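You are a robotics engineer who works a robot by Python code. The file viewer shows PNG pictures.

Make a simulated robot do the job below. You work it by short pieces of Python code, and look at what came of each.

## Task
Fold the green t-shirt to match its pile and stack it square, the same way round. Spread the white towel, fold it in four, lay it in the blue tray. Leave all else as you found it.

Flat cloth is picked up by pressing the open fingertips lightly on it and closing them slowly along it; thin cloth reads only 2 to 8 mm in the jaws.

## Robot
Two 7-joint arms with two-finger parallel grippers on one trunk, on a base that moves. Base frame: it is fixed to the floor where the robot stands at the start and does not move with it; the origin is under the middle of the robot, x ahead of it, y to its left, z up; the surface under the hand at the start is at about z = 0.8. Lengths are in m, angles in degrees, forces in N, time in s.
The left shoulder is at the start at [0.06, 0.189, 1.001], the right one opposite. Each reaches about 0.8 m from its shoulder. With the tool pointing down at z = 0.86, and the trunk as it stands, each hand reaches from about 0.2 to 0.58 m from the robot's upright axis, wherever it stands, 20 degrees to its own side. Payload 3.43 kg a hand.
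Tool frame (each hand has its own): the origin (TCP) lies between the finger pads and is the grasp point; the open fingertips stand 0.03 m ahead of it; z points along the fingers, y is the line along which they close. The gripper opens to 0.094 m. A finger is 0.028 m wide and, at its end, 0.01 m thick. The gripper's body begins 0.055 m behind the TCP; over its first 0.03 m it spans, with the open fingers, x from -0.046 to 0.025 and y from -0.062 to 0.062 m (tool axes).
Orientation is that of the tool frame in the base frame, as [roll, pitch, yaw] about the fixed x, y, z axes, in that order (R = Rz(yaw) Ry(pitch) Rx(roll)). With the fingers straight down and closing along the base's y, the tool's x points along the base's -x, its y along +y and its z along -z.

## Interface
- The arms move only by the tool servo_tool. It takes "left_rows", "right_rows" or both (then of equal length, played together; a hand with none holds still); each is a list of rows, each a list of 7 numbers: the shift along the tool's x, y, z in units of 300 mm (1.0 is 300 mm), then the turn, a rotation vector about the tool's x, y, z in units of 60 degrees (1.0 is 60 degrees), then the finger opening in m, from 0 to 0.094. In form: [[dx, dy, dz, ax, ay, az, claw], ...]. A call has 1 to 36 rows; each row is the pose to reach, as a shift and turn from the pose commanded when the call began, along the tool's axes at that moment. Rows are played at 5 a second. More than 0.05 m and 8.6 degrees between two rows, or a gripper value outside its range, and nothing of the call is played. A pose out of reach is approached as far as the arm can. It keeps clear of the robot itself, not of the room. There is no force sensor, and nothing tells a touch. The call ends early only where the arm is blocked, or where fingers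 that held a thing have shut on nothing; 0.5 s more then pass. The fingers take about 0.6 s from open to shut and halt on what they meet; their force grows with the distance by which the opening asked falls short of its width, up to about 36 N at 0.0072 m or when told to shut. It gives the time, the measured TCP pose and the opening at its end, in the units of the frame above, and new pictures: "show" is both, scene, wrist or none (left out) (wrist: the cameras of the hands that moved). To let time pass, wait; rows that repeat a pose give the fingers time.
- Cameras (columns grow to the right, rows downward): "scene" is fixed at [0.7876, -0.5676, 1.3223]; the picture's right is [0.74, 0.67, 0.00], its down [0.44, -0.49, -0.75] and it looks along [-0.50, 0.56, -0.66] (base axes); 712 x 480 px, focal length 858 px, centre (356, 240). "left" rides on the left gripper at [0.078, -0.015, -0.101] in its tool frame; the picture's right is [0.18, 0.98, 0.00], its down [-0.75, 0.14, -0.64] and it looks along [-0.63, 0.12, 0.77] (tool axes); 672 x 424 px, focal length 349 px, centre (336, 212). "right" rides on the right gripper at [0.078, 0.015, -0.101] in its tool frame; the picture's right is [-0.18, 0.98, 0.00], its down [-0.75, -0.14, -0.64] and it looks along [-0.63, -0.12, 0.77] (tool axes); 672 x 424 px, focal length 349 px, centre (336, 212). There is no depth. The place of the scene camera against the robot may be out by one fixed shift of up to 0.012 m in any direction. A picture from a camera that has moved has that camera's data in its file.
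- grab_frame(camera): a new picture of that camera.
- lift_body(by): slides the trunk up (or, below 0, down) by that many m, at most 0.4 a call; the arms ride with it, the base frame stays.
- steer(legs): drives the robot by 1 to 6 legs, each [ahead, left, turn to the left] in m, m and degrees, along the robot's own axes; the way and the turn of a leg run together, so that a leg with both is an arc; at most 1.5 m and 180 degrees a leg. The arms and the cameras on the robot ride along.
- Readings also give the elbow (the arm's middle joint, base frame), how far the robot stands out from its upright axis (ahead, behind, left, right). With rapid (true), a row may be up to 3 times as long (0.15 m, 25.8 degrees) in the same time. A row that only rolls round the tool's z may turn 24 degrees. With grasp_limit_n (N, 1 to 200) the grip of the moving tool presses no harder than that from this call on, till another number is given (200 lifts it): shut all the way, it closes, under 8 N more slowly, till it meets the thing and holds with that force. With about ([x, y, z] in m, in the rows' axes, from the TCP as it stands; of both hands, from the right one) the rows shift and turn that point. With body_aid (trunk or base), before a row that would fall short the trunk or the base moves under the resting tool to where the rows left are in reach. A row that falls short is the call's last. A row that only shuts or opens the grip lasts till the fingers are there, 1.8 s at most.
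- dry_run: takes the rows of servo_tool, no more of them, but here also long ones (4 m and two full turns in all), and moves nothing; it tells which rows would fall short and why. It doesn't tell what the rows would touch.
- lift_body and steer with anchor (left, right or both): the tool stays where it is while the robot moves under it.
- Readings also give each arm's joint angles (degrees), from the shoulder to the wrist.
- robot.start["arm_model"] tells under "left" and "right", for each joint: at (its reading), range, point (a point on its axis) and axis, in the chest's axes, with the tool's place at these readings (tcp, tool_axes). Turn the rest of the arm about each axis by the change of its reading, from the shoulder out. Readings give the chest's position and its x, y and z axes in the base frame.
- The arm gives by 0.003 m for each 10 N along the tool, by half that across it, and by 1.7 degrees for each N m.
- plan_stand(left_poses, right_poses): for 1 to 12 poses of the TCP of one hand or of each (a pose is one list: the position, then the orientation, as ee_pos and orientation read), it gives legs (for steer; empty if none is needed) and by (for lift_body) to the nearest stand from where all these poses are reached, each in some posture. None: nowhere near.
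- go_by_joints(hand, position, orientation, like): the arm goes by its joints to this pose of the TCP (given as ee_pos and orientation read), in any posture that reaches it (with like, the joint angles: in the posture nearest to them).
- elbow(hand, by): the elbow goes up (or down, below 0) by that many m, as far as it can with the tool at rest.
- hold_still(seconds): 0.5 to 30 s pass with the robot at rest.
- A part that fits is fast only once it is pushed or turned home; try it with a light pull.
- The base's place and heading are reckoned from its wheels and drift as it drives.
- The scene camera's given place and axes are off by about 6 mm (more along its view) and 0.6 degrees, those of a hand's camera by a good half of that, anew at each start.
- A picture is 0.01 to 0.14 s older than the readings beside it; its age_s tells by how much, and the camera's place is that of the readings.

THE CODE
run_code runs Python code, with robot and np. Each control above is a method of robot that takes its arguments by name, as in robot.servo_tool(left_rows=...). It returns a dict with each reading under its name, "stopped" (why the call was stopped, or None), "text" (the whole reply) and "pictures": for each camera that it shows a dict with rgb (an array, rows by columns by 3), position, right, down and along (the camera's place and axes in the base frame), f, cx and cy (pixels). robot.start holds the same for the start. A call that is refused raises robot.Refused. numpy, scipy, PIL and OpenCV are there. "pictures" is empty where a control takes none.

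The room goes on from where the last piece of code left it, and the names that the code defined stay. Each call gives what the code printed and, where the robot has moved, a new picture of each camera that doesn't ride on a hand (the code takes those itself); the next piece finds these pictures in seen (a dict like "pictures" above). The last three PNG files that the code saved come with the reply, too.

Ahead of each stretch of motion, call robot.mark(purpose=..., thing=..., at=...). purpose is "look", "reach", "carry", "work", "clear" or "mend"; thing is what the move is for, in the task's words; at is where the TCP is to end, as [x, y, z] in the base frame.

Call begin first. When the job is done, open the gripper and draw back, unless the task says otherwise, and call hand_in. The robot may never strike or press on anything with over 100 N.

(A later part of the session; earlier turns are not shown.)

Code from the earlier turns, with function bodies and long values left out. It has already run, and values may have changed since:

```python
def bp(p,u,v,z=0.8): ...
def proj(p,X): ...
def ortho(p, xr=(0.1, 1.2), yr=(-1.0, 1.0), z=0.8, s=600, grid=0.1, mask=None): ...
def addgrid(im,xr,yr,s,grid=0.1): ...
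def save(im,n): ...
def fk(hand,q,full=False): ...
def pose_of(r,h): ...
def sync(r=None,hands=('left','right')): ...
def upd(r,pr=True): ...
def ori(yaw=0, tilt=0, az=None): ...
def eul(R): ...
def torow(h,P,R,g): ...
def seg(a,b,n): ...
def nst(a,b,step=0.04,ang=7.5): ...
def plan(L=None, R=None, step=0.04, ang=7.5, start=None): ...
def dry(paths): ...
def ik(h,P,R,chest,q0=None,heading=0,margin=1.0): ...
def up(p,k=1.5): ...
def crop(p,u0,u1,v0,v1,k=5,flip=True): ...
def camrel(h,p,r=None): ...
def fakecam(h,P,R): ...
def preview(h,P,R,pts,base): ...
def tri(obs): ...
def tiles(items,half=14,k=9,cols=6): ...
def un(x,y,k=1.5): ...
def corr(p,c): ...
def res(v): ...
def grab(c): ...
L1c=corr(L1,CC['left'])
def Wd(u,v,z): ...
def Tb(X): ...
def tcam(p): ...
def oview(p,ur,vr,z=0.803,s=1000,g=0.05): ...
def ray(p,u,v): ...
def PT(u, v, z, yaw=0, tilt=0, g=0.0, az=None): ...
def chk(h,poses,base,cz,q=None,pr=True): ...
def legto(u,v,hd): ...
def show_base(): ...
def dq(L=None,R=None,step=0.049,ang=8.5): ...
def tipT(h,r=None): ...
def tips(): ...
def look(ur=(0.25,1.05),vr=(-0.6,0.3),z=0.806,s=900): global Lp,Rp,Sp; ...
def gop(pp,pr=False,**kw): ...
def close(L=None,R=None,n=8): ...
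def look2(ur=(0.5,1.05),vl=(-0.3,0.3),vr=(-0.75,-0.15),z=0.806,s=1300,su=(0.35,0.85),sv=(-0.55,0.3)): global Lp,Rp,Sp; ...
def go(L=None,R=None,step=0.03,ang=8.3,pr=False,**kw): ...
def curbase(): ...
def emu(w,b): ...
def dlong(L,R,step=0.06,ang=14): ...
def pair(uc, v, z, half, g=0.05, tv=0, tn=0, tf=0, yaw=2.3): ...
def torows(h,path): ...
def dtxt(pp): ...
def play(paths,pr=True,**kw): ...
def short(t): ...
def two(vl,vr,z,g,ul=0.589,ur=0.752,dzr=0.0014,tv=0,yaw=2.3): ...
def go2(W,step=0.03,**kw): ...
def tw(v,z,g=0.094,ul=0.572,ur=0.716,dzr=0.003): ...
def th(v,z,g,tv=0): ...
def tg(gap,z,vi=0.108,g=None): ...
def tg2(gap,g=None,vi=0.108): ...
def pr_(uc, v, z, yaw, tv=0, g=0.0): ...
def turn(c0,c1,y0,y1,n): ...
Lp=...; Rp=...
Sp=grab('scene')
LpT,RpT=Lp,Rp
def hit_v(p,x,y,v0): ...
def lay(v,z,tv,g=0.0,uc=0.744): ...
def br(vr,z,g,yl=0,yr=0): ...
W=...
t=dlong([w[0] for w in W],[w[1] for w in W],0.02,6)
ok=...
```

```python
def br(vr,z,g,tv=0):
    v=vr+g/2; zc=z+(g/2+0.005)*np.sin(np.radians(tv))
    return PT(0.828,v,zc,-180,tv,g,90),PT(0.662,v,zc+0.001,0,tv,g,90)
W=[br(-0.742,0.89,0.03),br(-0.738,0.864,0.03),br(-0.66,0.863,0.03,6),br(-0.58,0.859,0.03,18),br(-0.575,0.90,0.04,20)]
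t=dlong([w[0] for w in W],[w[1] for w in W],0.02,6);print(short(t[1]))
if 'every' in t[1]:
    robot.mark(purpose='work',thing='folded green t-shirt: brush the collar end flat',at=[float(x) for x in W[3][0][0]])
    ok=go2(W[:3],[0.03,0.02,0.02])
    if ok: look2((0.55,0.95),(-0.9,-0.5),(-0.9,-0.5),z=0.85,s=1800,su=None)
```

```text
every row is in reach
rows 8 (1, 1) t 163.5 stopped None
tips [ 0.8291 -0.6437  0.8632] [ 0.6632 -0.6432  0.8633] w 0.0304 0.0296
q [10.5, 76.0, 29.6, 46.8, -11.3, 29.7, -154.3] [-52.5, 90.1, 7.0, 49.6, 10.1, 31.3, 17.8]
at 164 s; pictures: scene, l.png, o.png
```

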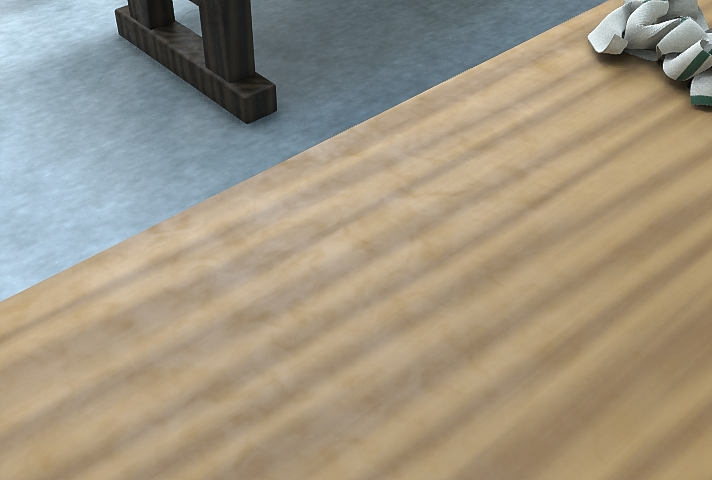

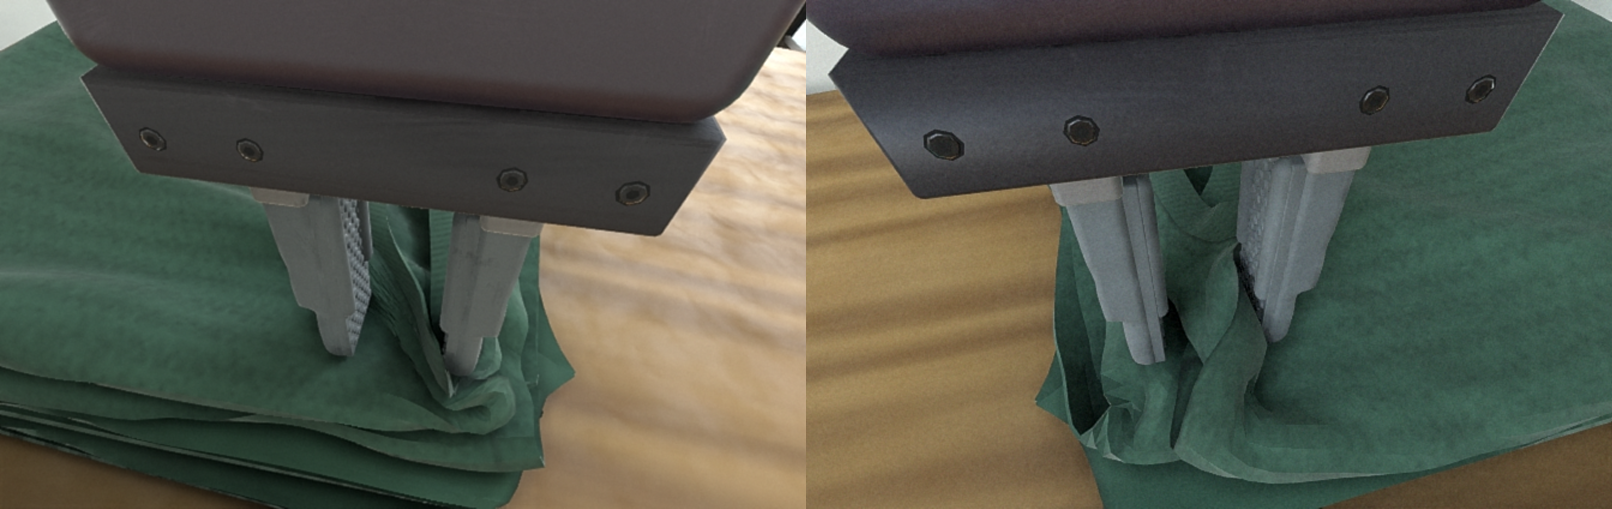

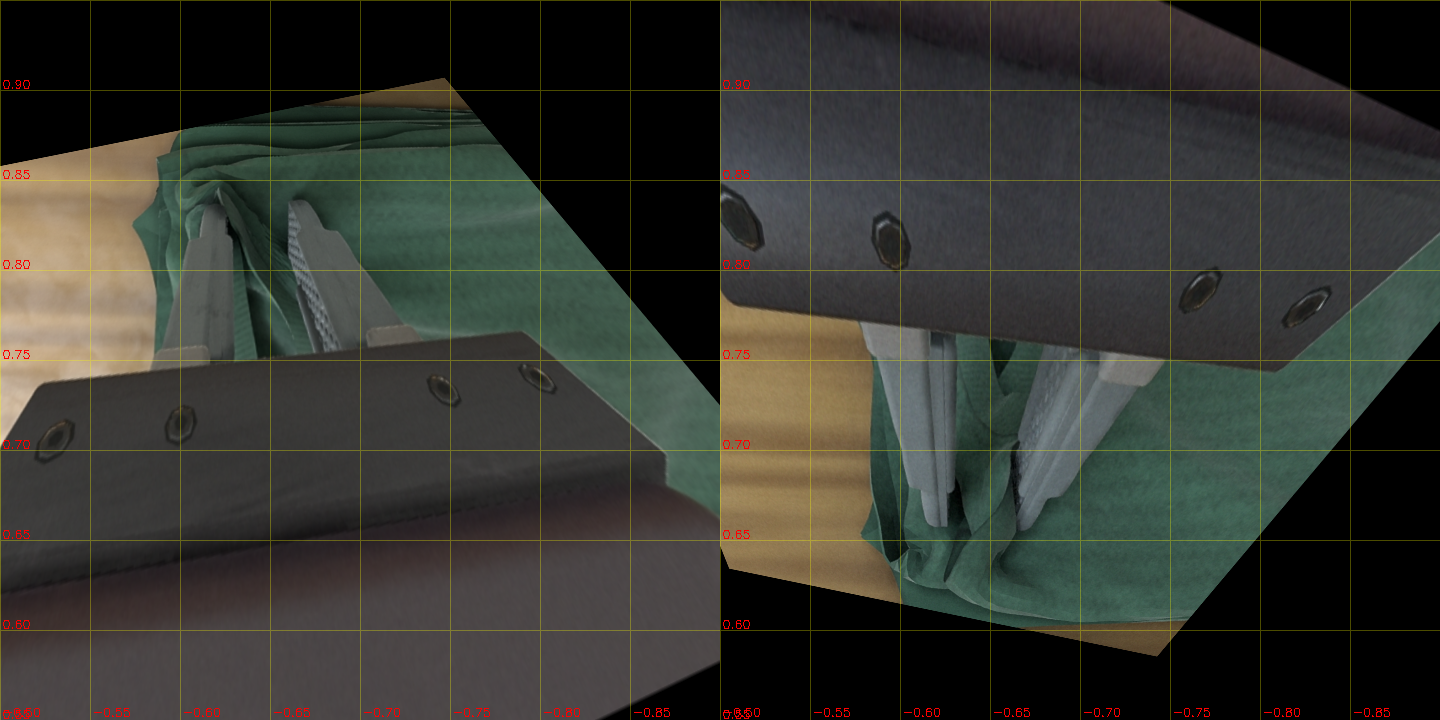

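```python
ok=go2([br(-0.58,0.861,0.03,18),br(-0.572,0.90,0.04,20)],[0.02,0.025])
robot.mark(purpose='clear',thing='stacked green t-shirt',at=[float(x) for x in PT(0.62,-0.76,1.06)[0]])
ok=go([PT(0.80,-0.58,0.99,-160,10,0.07,90),PT(0.72,-0.50,1.06,-115,0,0.094)],[PT(0.65,-0.63,0.98,0,8,0.07,90),PT(0.60,-0.76,1.06,0,0,0.094)],0.04)
if ok: look2((0.5,1.0),(-1.05,-0.45),(-1.05,-0.45),z=0.858,s=1200,su=None)
```

```text
rows 6 (1, 1) t 165.5 stopped None
tips [ 0.8288 -0.55    0.9004] [ 0.6641 -0.5497  0.9012] w 0.0404 0.0396
q [15.2, 66.6, 35.3, 51.8, -34.9, 35.5, -138.4] [-56.2, 86.2, 8.8, 47.4, 33.7, 31.9, 2.1]
rows 9 (1, 1) t 168.5 stopped None
tips [ 0.7206 -0.4985  1.0587] [ 0.6003 -0.7578  1.0596] w 0.094 0.0936
q [34.2, 19.1, 48.4, 93.7, 0.1, 18.8, -122.8] [-44.7, 40.0, 20.7, 95.8, -0.3, 23.7, 18.6]
at 169 s; pictures: scene, l.png, o.png
```

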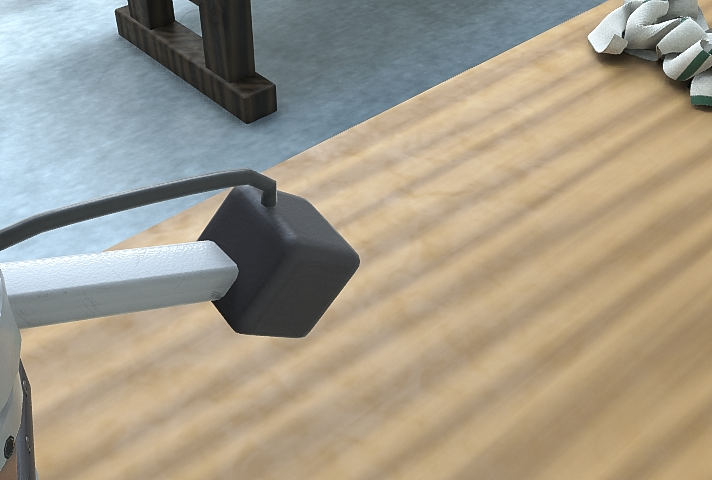

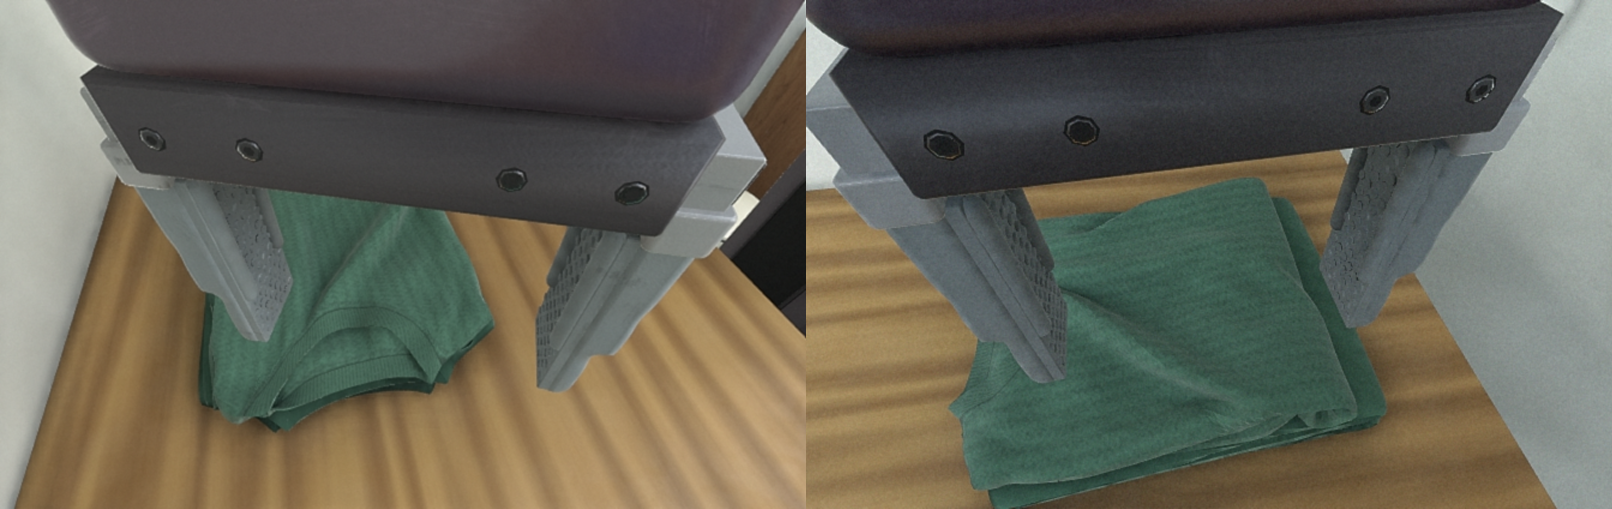

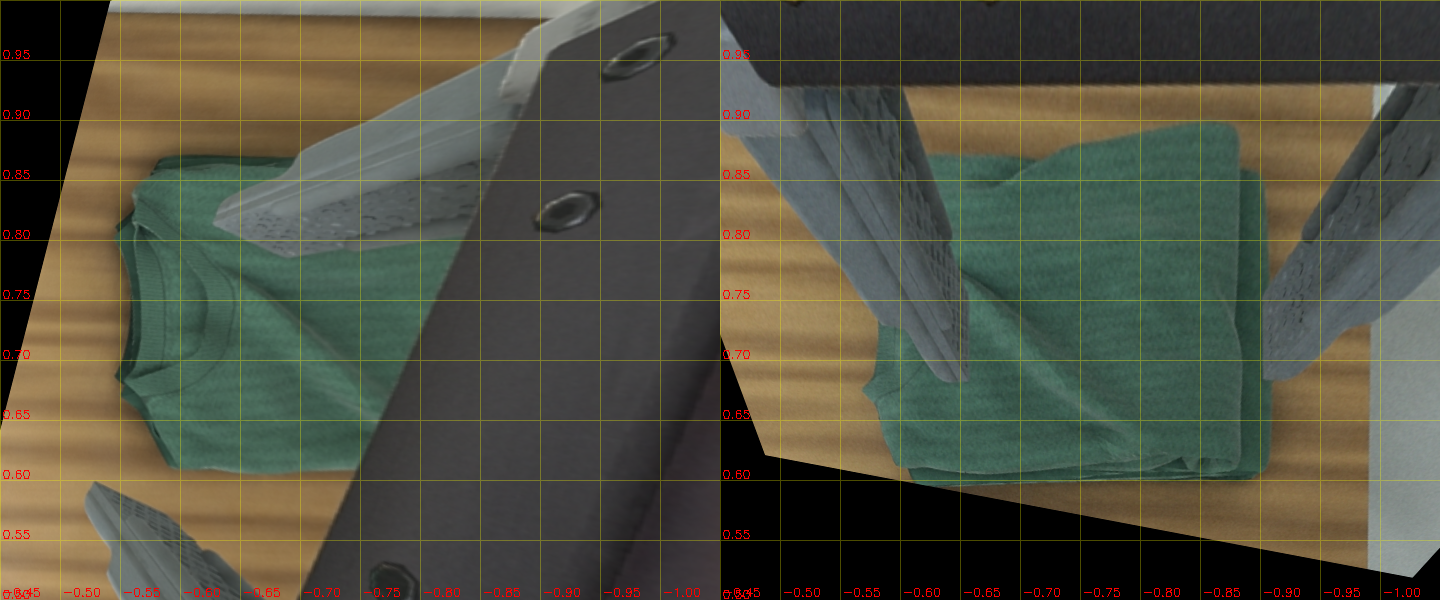

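```python
LpS,RpS=Lp,Rp
save(crop(Lp,150,430,150,380,5),'l.png');save(crop(Rp,100,500,130,424,3.6),'r.png')
O=[('colN',un(447,383,1.2),un(948-806,407,1.2)),('shN',un(494,324,1.2),un(972-806,487,1.2))]
for n,a,b in O:
    X,e=tri([(Lp,*a),(Rp,*b)]);print(n,Tb(X),e)
for z in(0.845,0.86,0.875,0.89):
    print(z,[Tb(bp(Rp,*un(x-806,y,1.2),z))[:2].round(3) for x,y in[(1258,178),(1312,300),(1356,418),(1384,413),(1290,200)]])
```

```text
colN [ 0.6734 -0.5589  0.8477] [array([6.8, 2.7]), array([ 5.8, -7.2])]
shN [ 0.6117 -0.5945  0.8576] [array([1.8, 0.5]), array([ 1.8, -2.5])]
0.845 [array([ 0.909, -0.883]), array([ 0.725, -0.888]), array([ 0.611, -0.884]), array([ 0.611, -0.908]), array([ 0.864, -0.91 ])]
0.86 [array([ 0.892, -0.877]), array([ 0.716, -0.882]), array([ 0.607, -0.878]), array([ 0.607, -0.901]), array([ 0.849, -0.903])]
0.875 [array([ 0.875, -0.871]), array([ 0.707, -0.875]), array([ 0.604, -0.872]), array([ 0.603, -0.894]), array([ 0.834, -0.896])]
0.89 [array([ 0.858, -0.865]), array([ 0.699, -0.869]), array([ 0.6  , -0.866]), array([ 0.6  , -0.887]), array([ 0.819, -0.888])]
at 169 s; pictures: l.png, r.png
```

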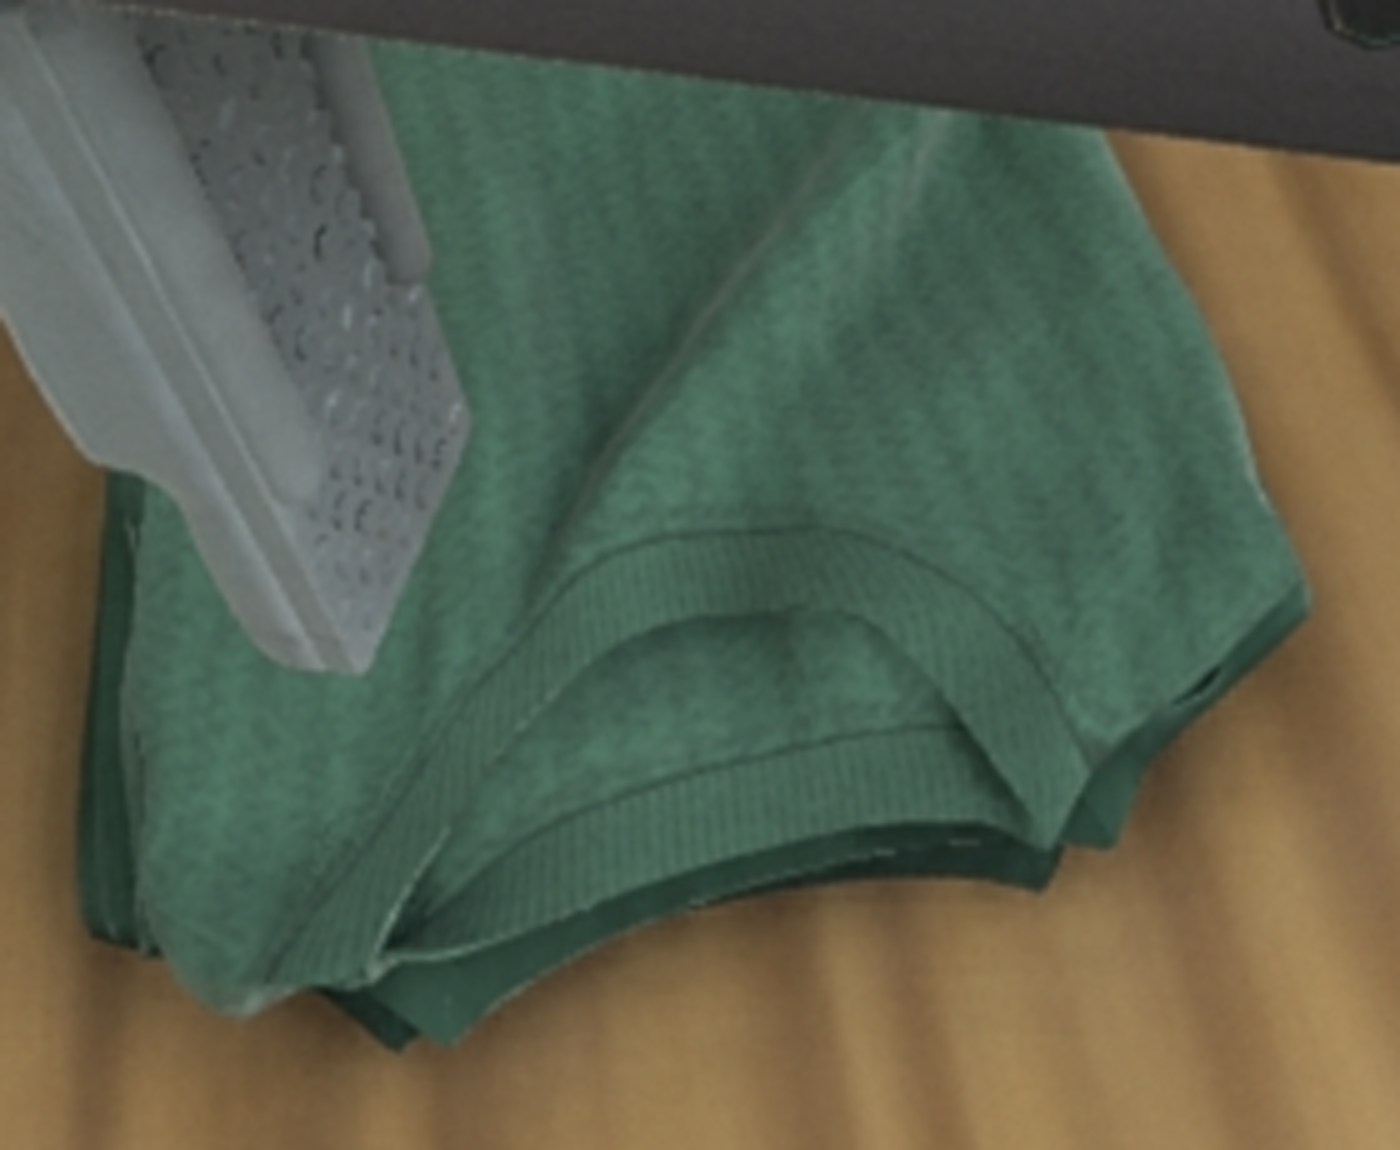

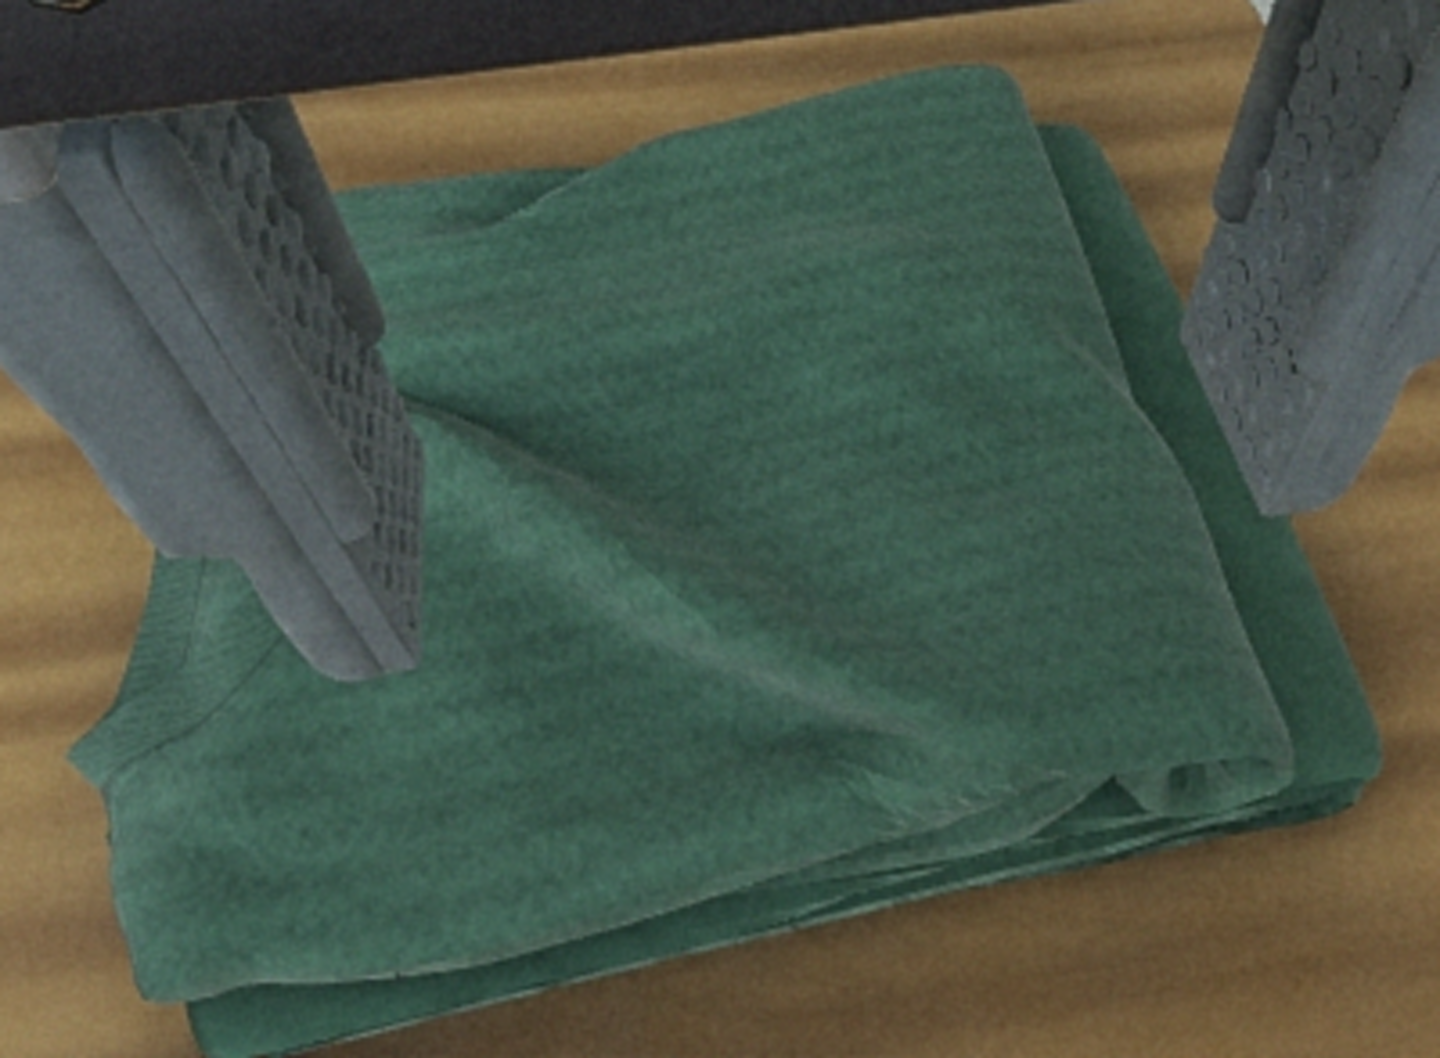

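```python
robot.mark(purpose='mend',thing='stacked green t-shirt: ease the fold end back to the edge of the pile',at=[float(x) for x in PT(0.74,-0.865,0.86,-90)[0]])
ok=go(R=[PT(0.74,-0.825,0.925,-90,0,0.094)],step=0.03)
if ok:
    Rp=grab('right');Lp=grab('left')
    save(np.hstack([up(Lp,1.2),up(Rp,1.2)]),'l.png')
    ur=(0.57,0.92);vr=(-0.95,-0.72)
    save(np.vstack([np.hstack([oview(p,ur,vr,z,1300,0.025) for z in(0.845,0.86,0.875,0.89)]) for p in(RpS,Rp)]),'o.png')
```

```text
rows 11 (1, 1) t 171.7 stopped None
tips [ 0.7207 -0.4985  1.0587] [ 0.741  -0.8232  0.9239] w 0.094 0.0936
q [34.2, 19.0, 48.4, 93.8, 0.1, 18.7, -122.8] [-33.0, 84.0, 6.6, 48.3, -0.5, 41.2, 96.9]
at 172 s; pictures: scene, l.png, o.png
```

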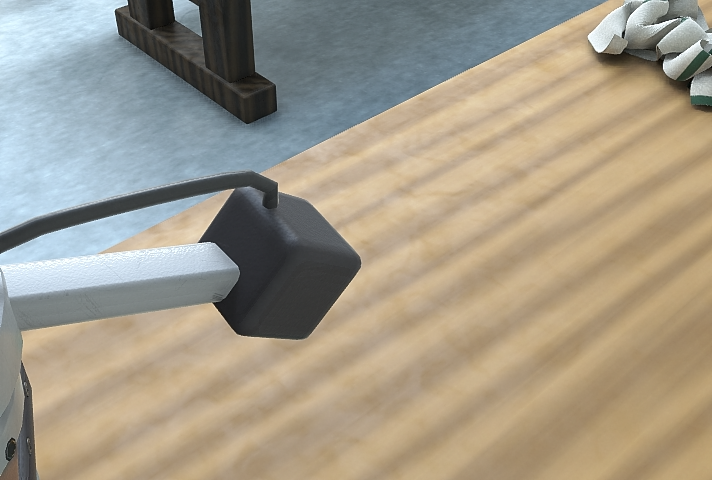

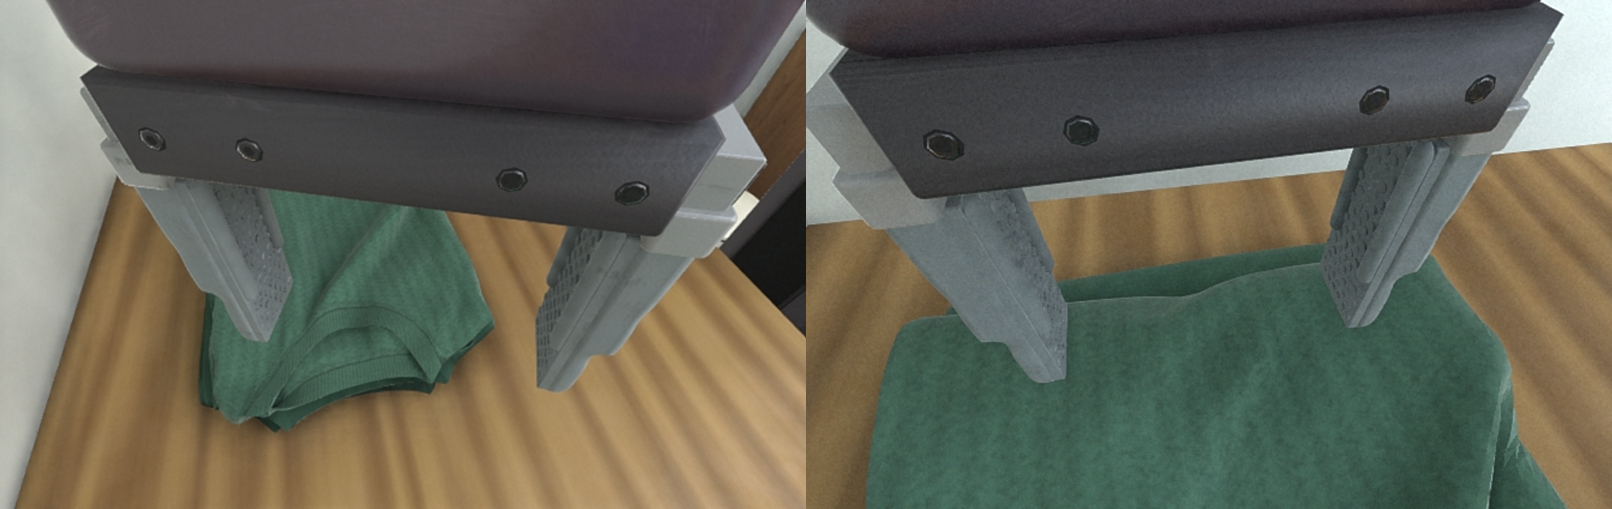

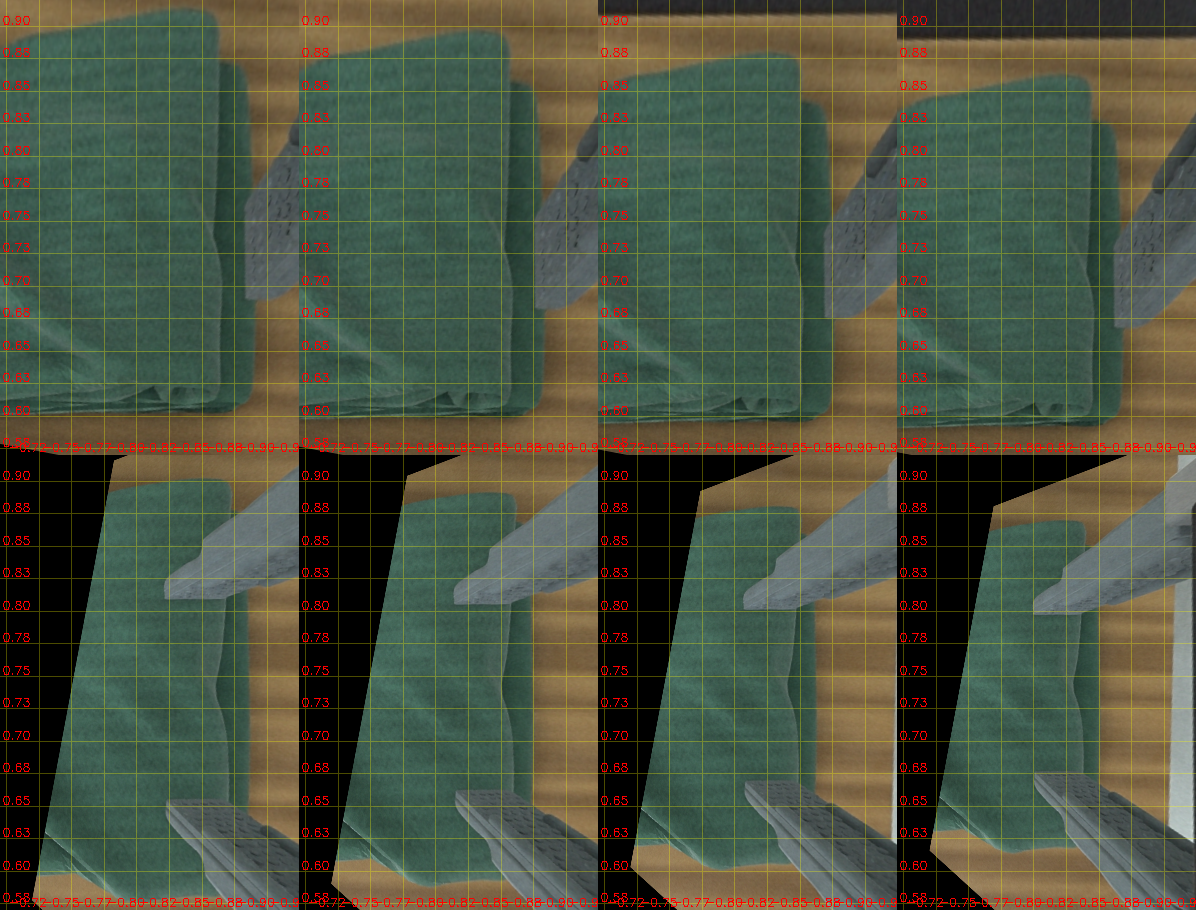

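```python
ok=go(R=[PT(0.74,-0.83,0.88,-90,0,0.094),PT(0.74,-0.833,0.858,-90,0,0.094),PT(0.74,-0.86,0.857,-90,0,0.094)],step=[0.025,0.012,0.008])
Rq=grab('right')
ok=go(R=[PT(0.74,-0.861,0.90,-88,0,0.094),PT(0.60,-0.77,1.05,-5,0,0.094)],step=[0.025,0.04])
if ok:
    look2((0.5,1.0),(-1.05,-0.45),(-1.05,-0.45),z=0.858,s=1200,su=None)
    save(np.hstack([up(Rq,1.2),crop(Rp,100,500,130,424,509/294)[:509]]),'r.png')
```

```text
rows 8 (1, 1) t 173.6 stopped None
tips [ 0.7206 -0.4984  1.0587] [ 0.7416 -0.858   0.857 ] w 0.094 0.0936
q [34.2, 19.0, 48.4, 93.8, 0.1, 18.7, -122.9] [-29.1, 101.4, 1.0, 33.0, -0.4, 44.5, 92.8]
rows 12 (1, 1) t 176.9 stopped None
tips [ 0.7207 -0.4984  1.0587] [ 0.6016 -0.7678  1.049 ] w 0.094 0.0936
q [34.1, 19.2, 48.4, 93.6, 0.1, 18.8, -122.7] [-43.3, 43.6, 16.5, 99.1, -0.6, 20.5, 22.3]
at 177 s; pictures: scene, l.png, o.png, r.png
```

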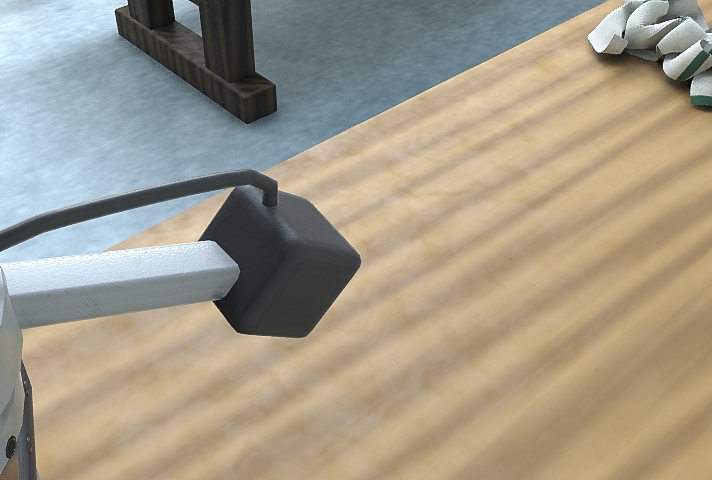

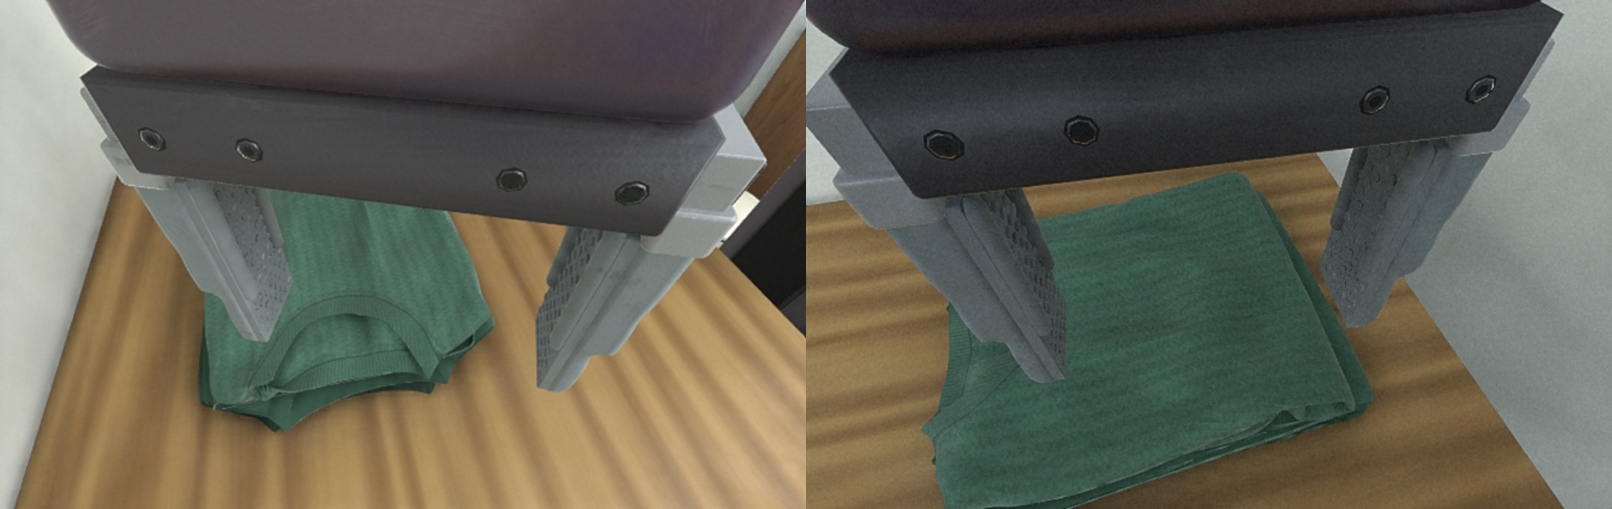

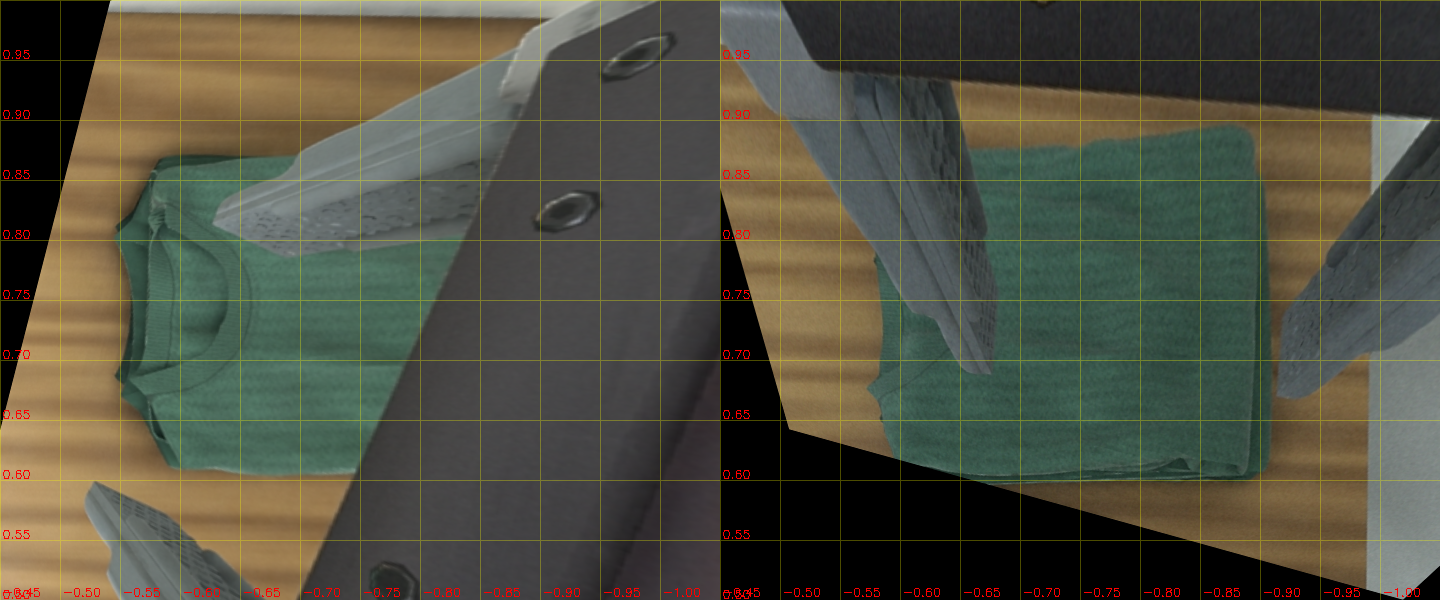

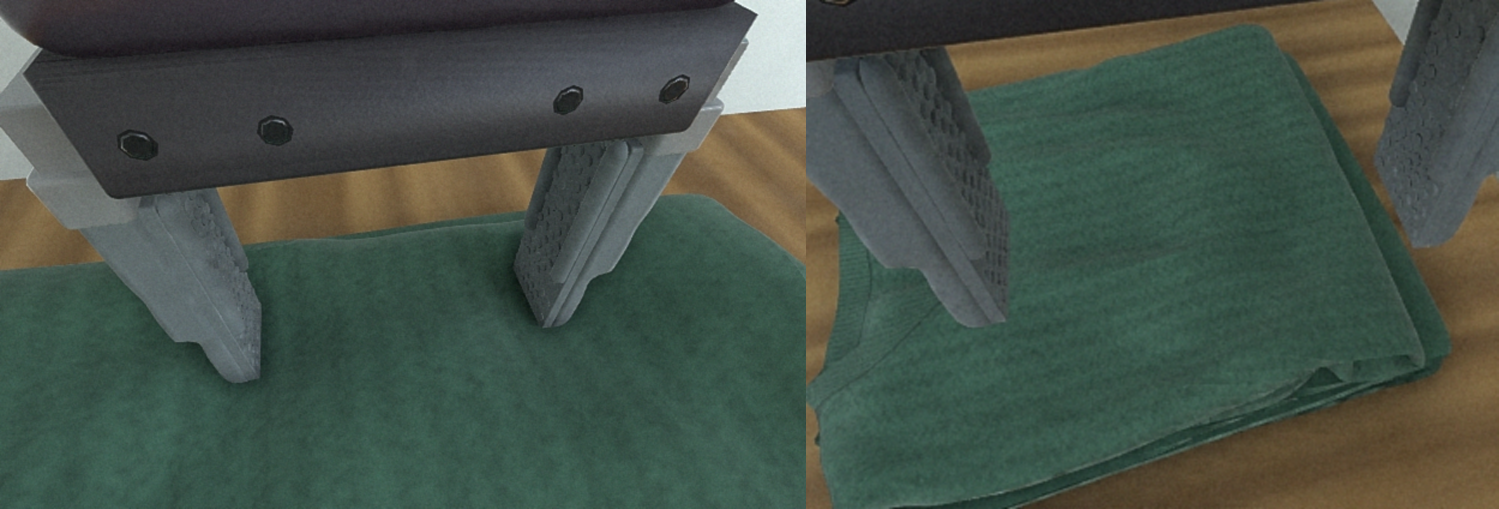

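```python
save(crop(Sp,570,712,0,125,8,False),'s.png')
save(np.hstack([crop(L1c,25,225,305,424,5),crop(RpT,480,680,120,239,5)]),'l.png')
ur=(0.25,0.9);vr=(0.25,0.72)
save(np.hstack([oview(p,ur,vr,0.83,1100) for p in(Sp,L1c,RpT)]),'o.png')
```

```text
at 177 s; pictures: s.png, l.png, o.png
```

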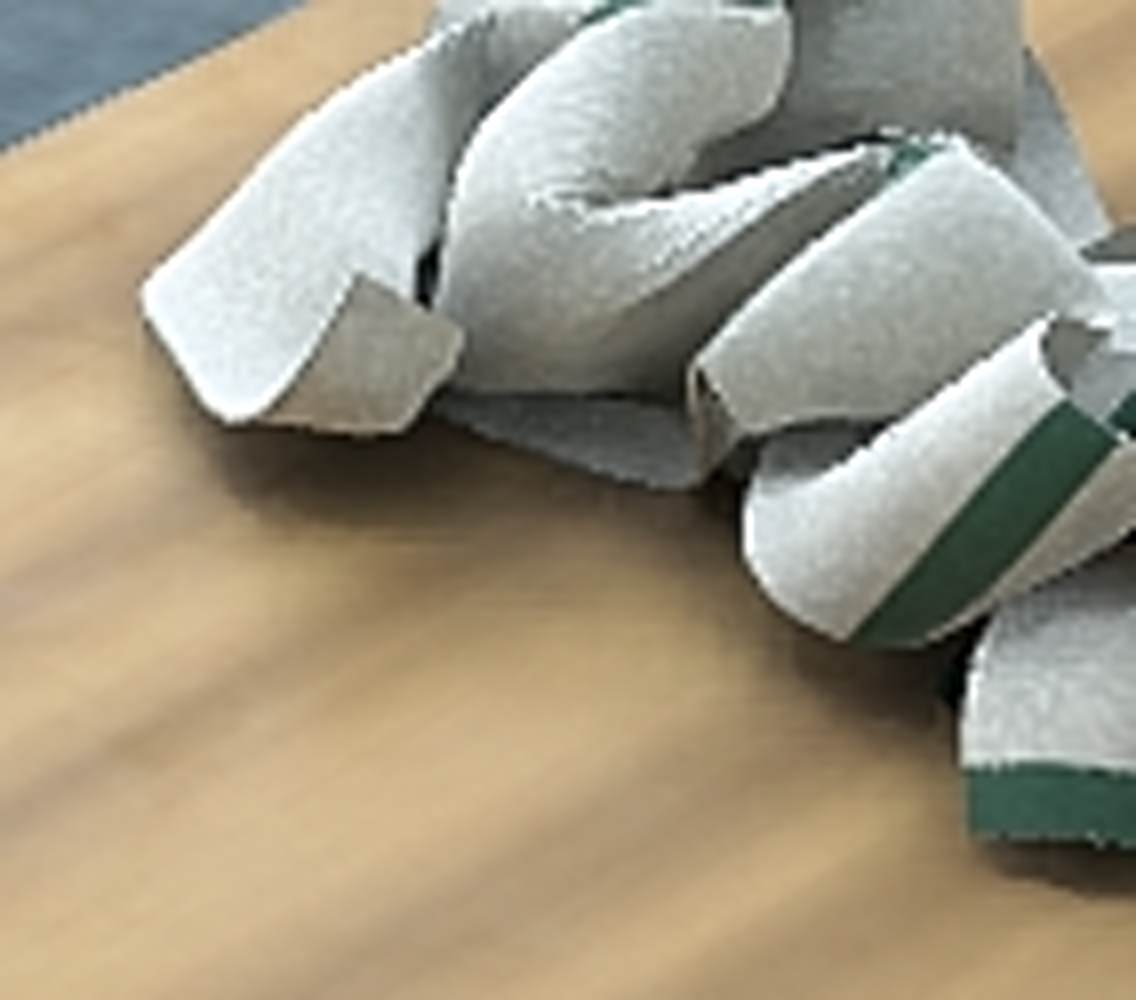

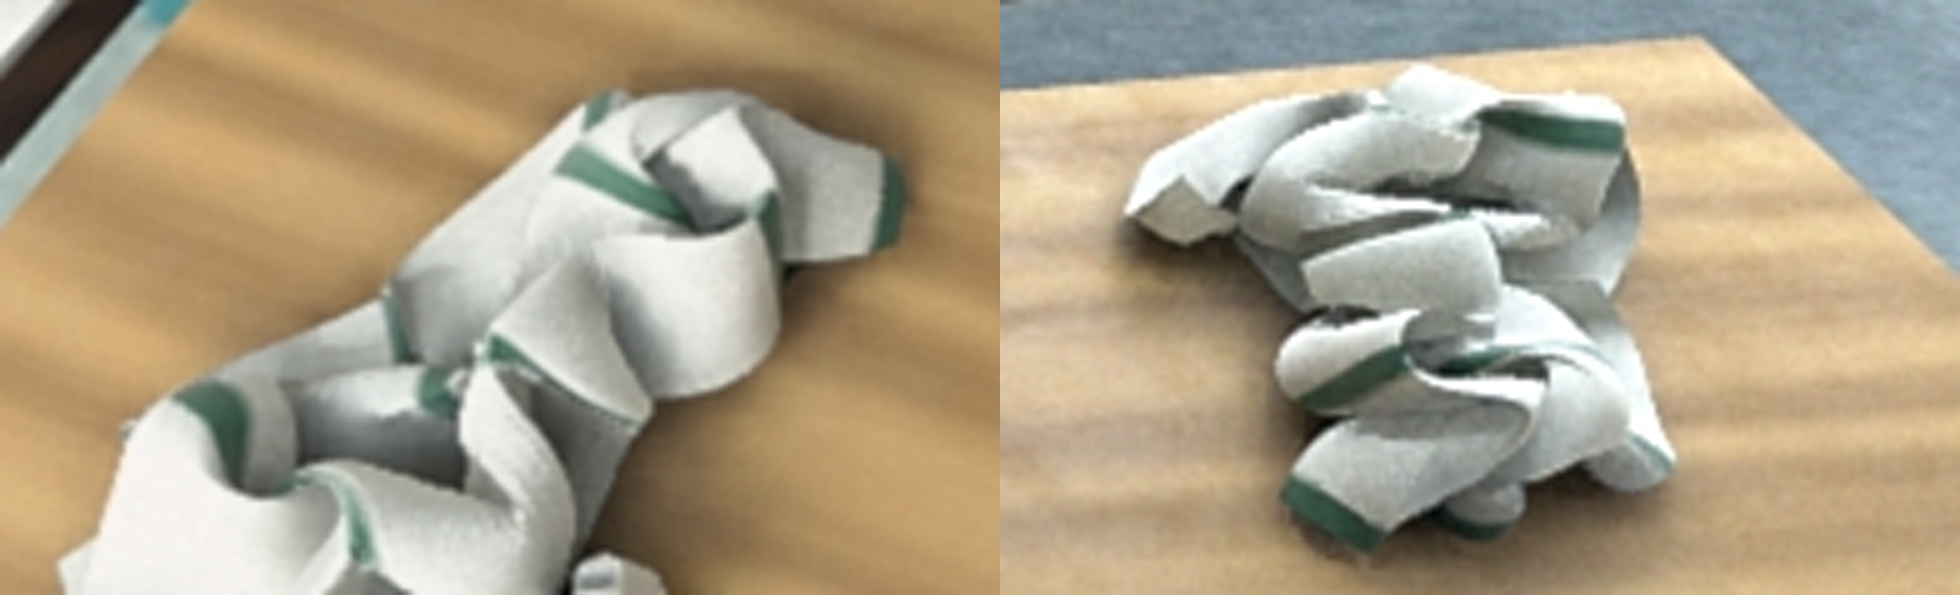

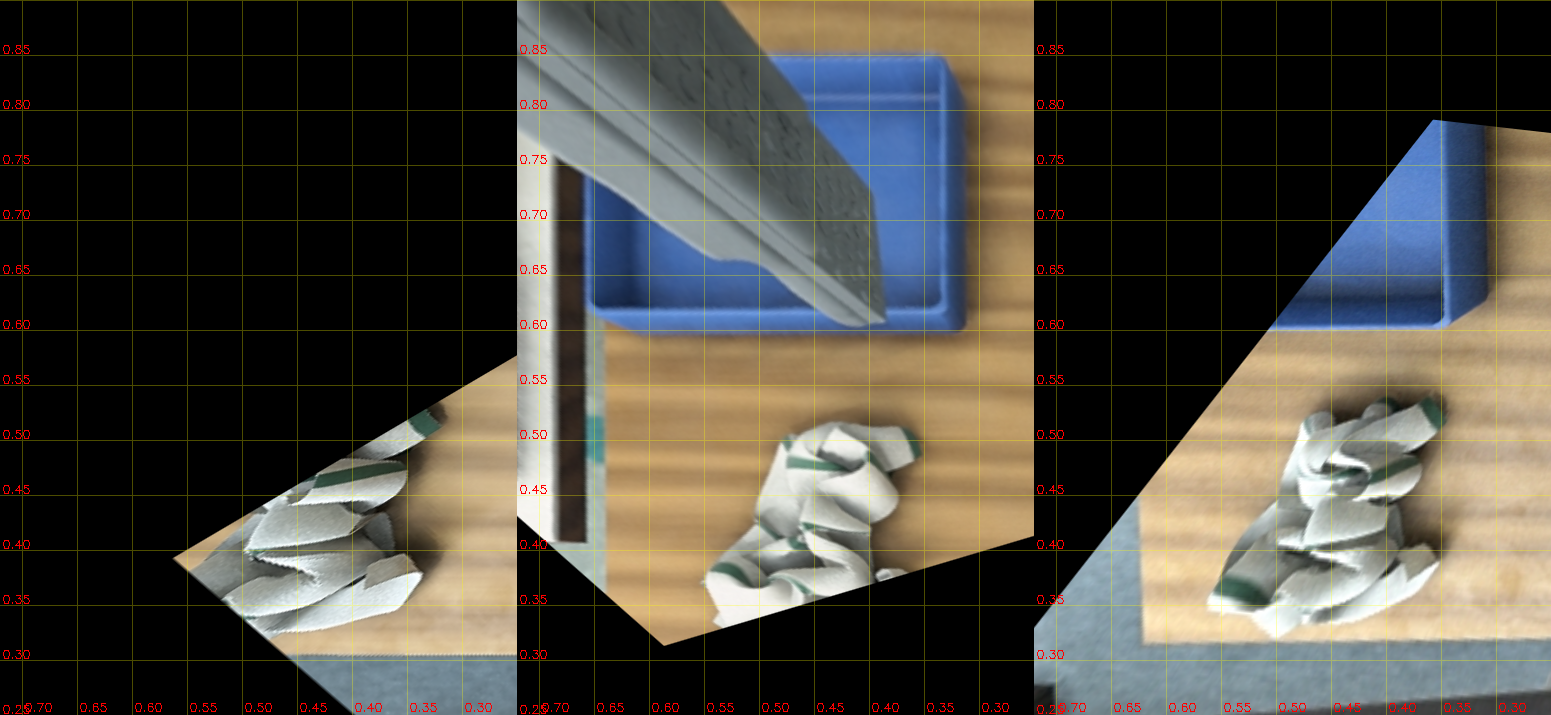

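```python
X,e=tri([(Sp,614.8,34.4),(RpT,671-517,423-155),(L1c,671-146,423-415.4)]);print('corner',Tb(X),e)
robot.mark(purpose='reach',thing='white towel: free corner',at=[float(x) for x in X+[0,0,0.01]])
r=upd(robot.steer(legs=[legto(0.09,0.10,0)]),False);print(r['stopped'],r['time']);show_base();sync();tips()
look2((0.25,0.9),(0.1,0.7),(0.1,0.7),z=0.83,s=1200,su=None)
save(np.hstack([up(Lp,1.4),up(Rp,1.4)]),'l.png')
```

```text
corner [0.3781 0.3778 0.8379] [array([5.3, 0.4]), array([-0.9,  1.1]), array([-1.4, -4.6])]
None 181.3
base in table axes [0.087 0.104 0.   ] 0.40000000000000036
tips [0.422  0.4794 1.0588] [0.436  0.1846 1.049 ] w 0.094 0.0936
at 181 s; pictures: scene, o.png, l.png
```

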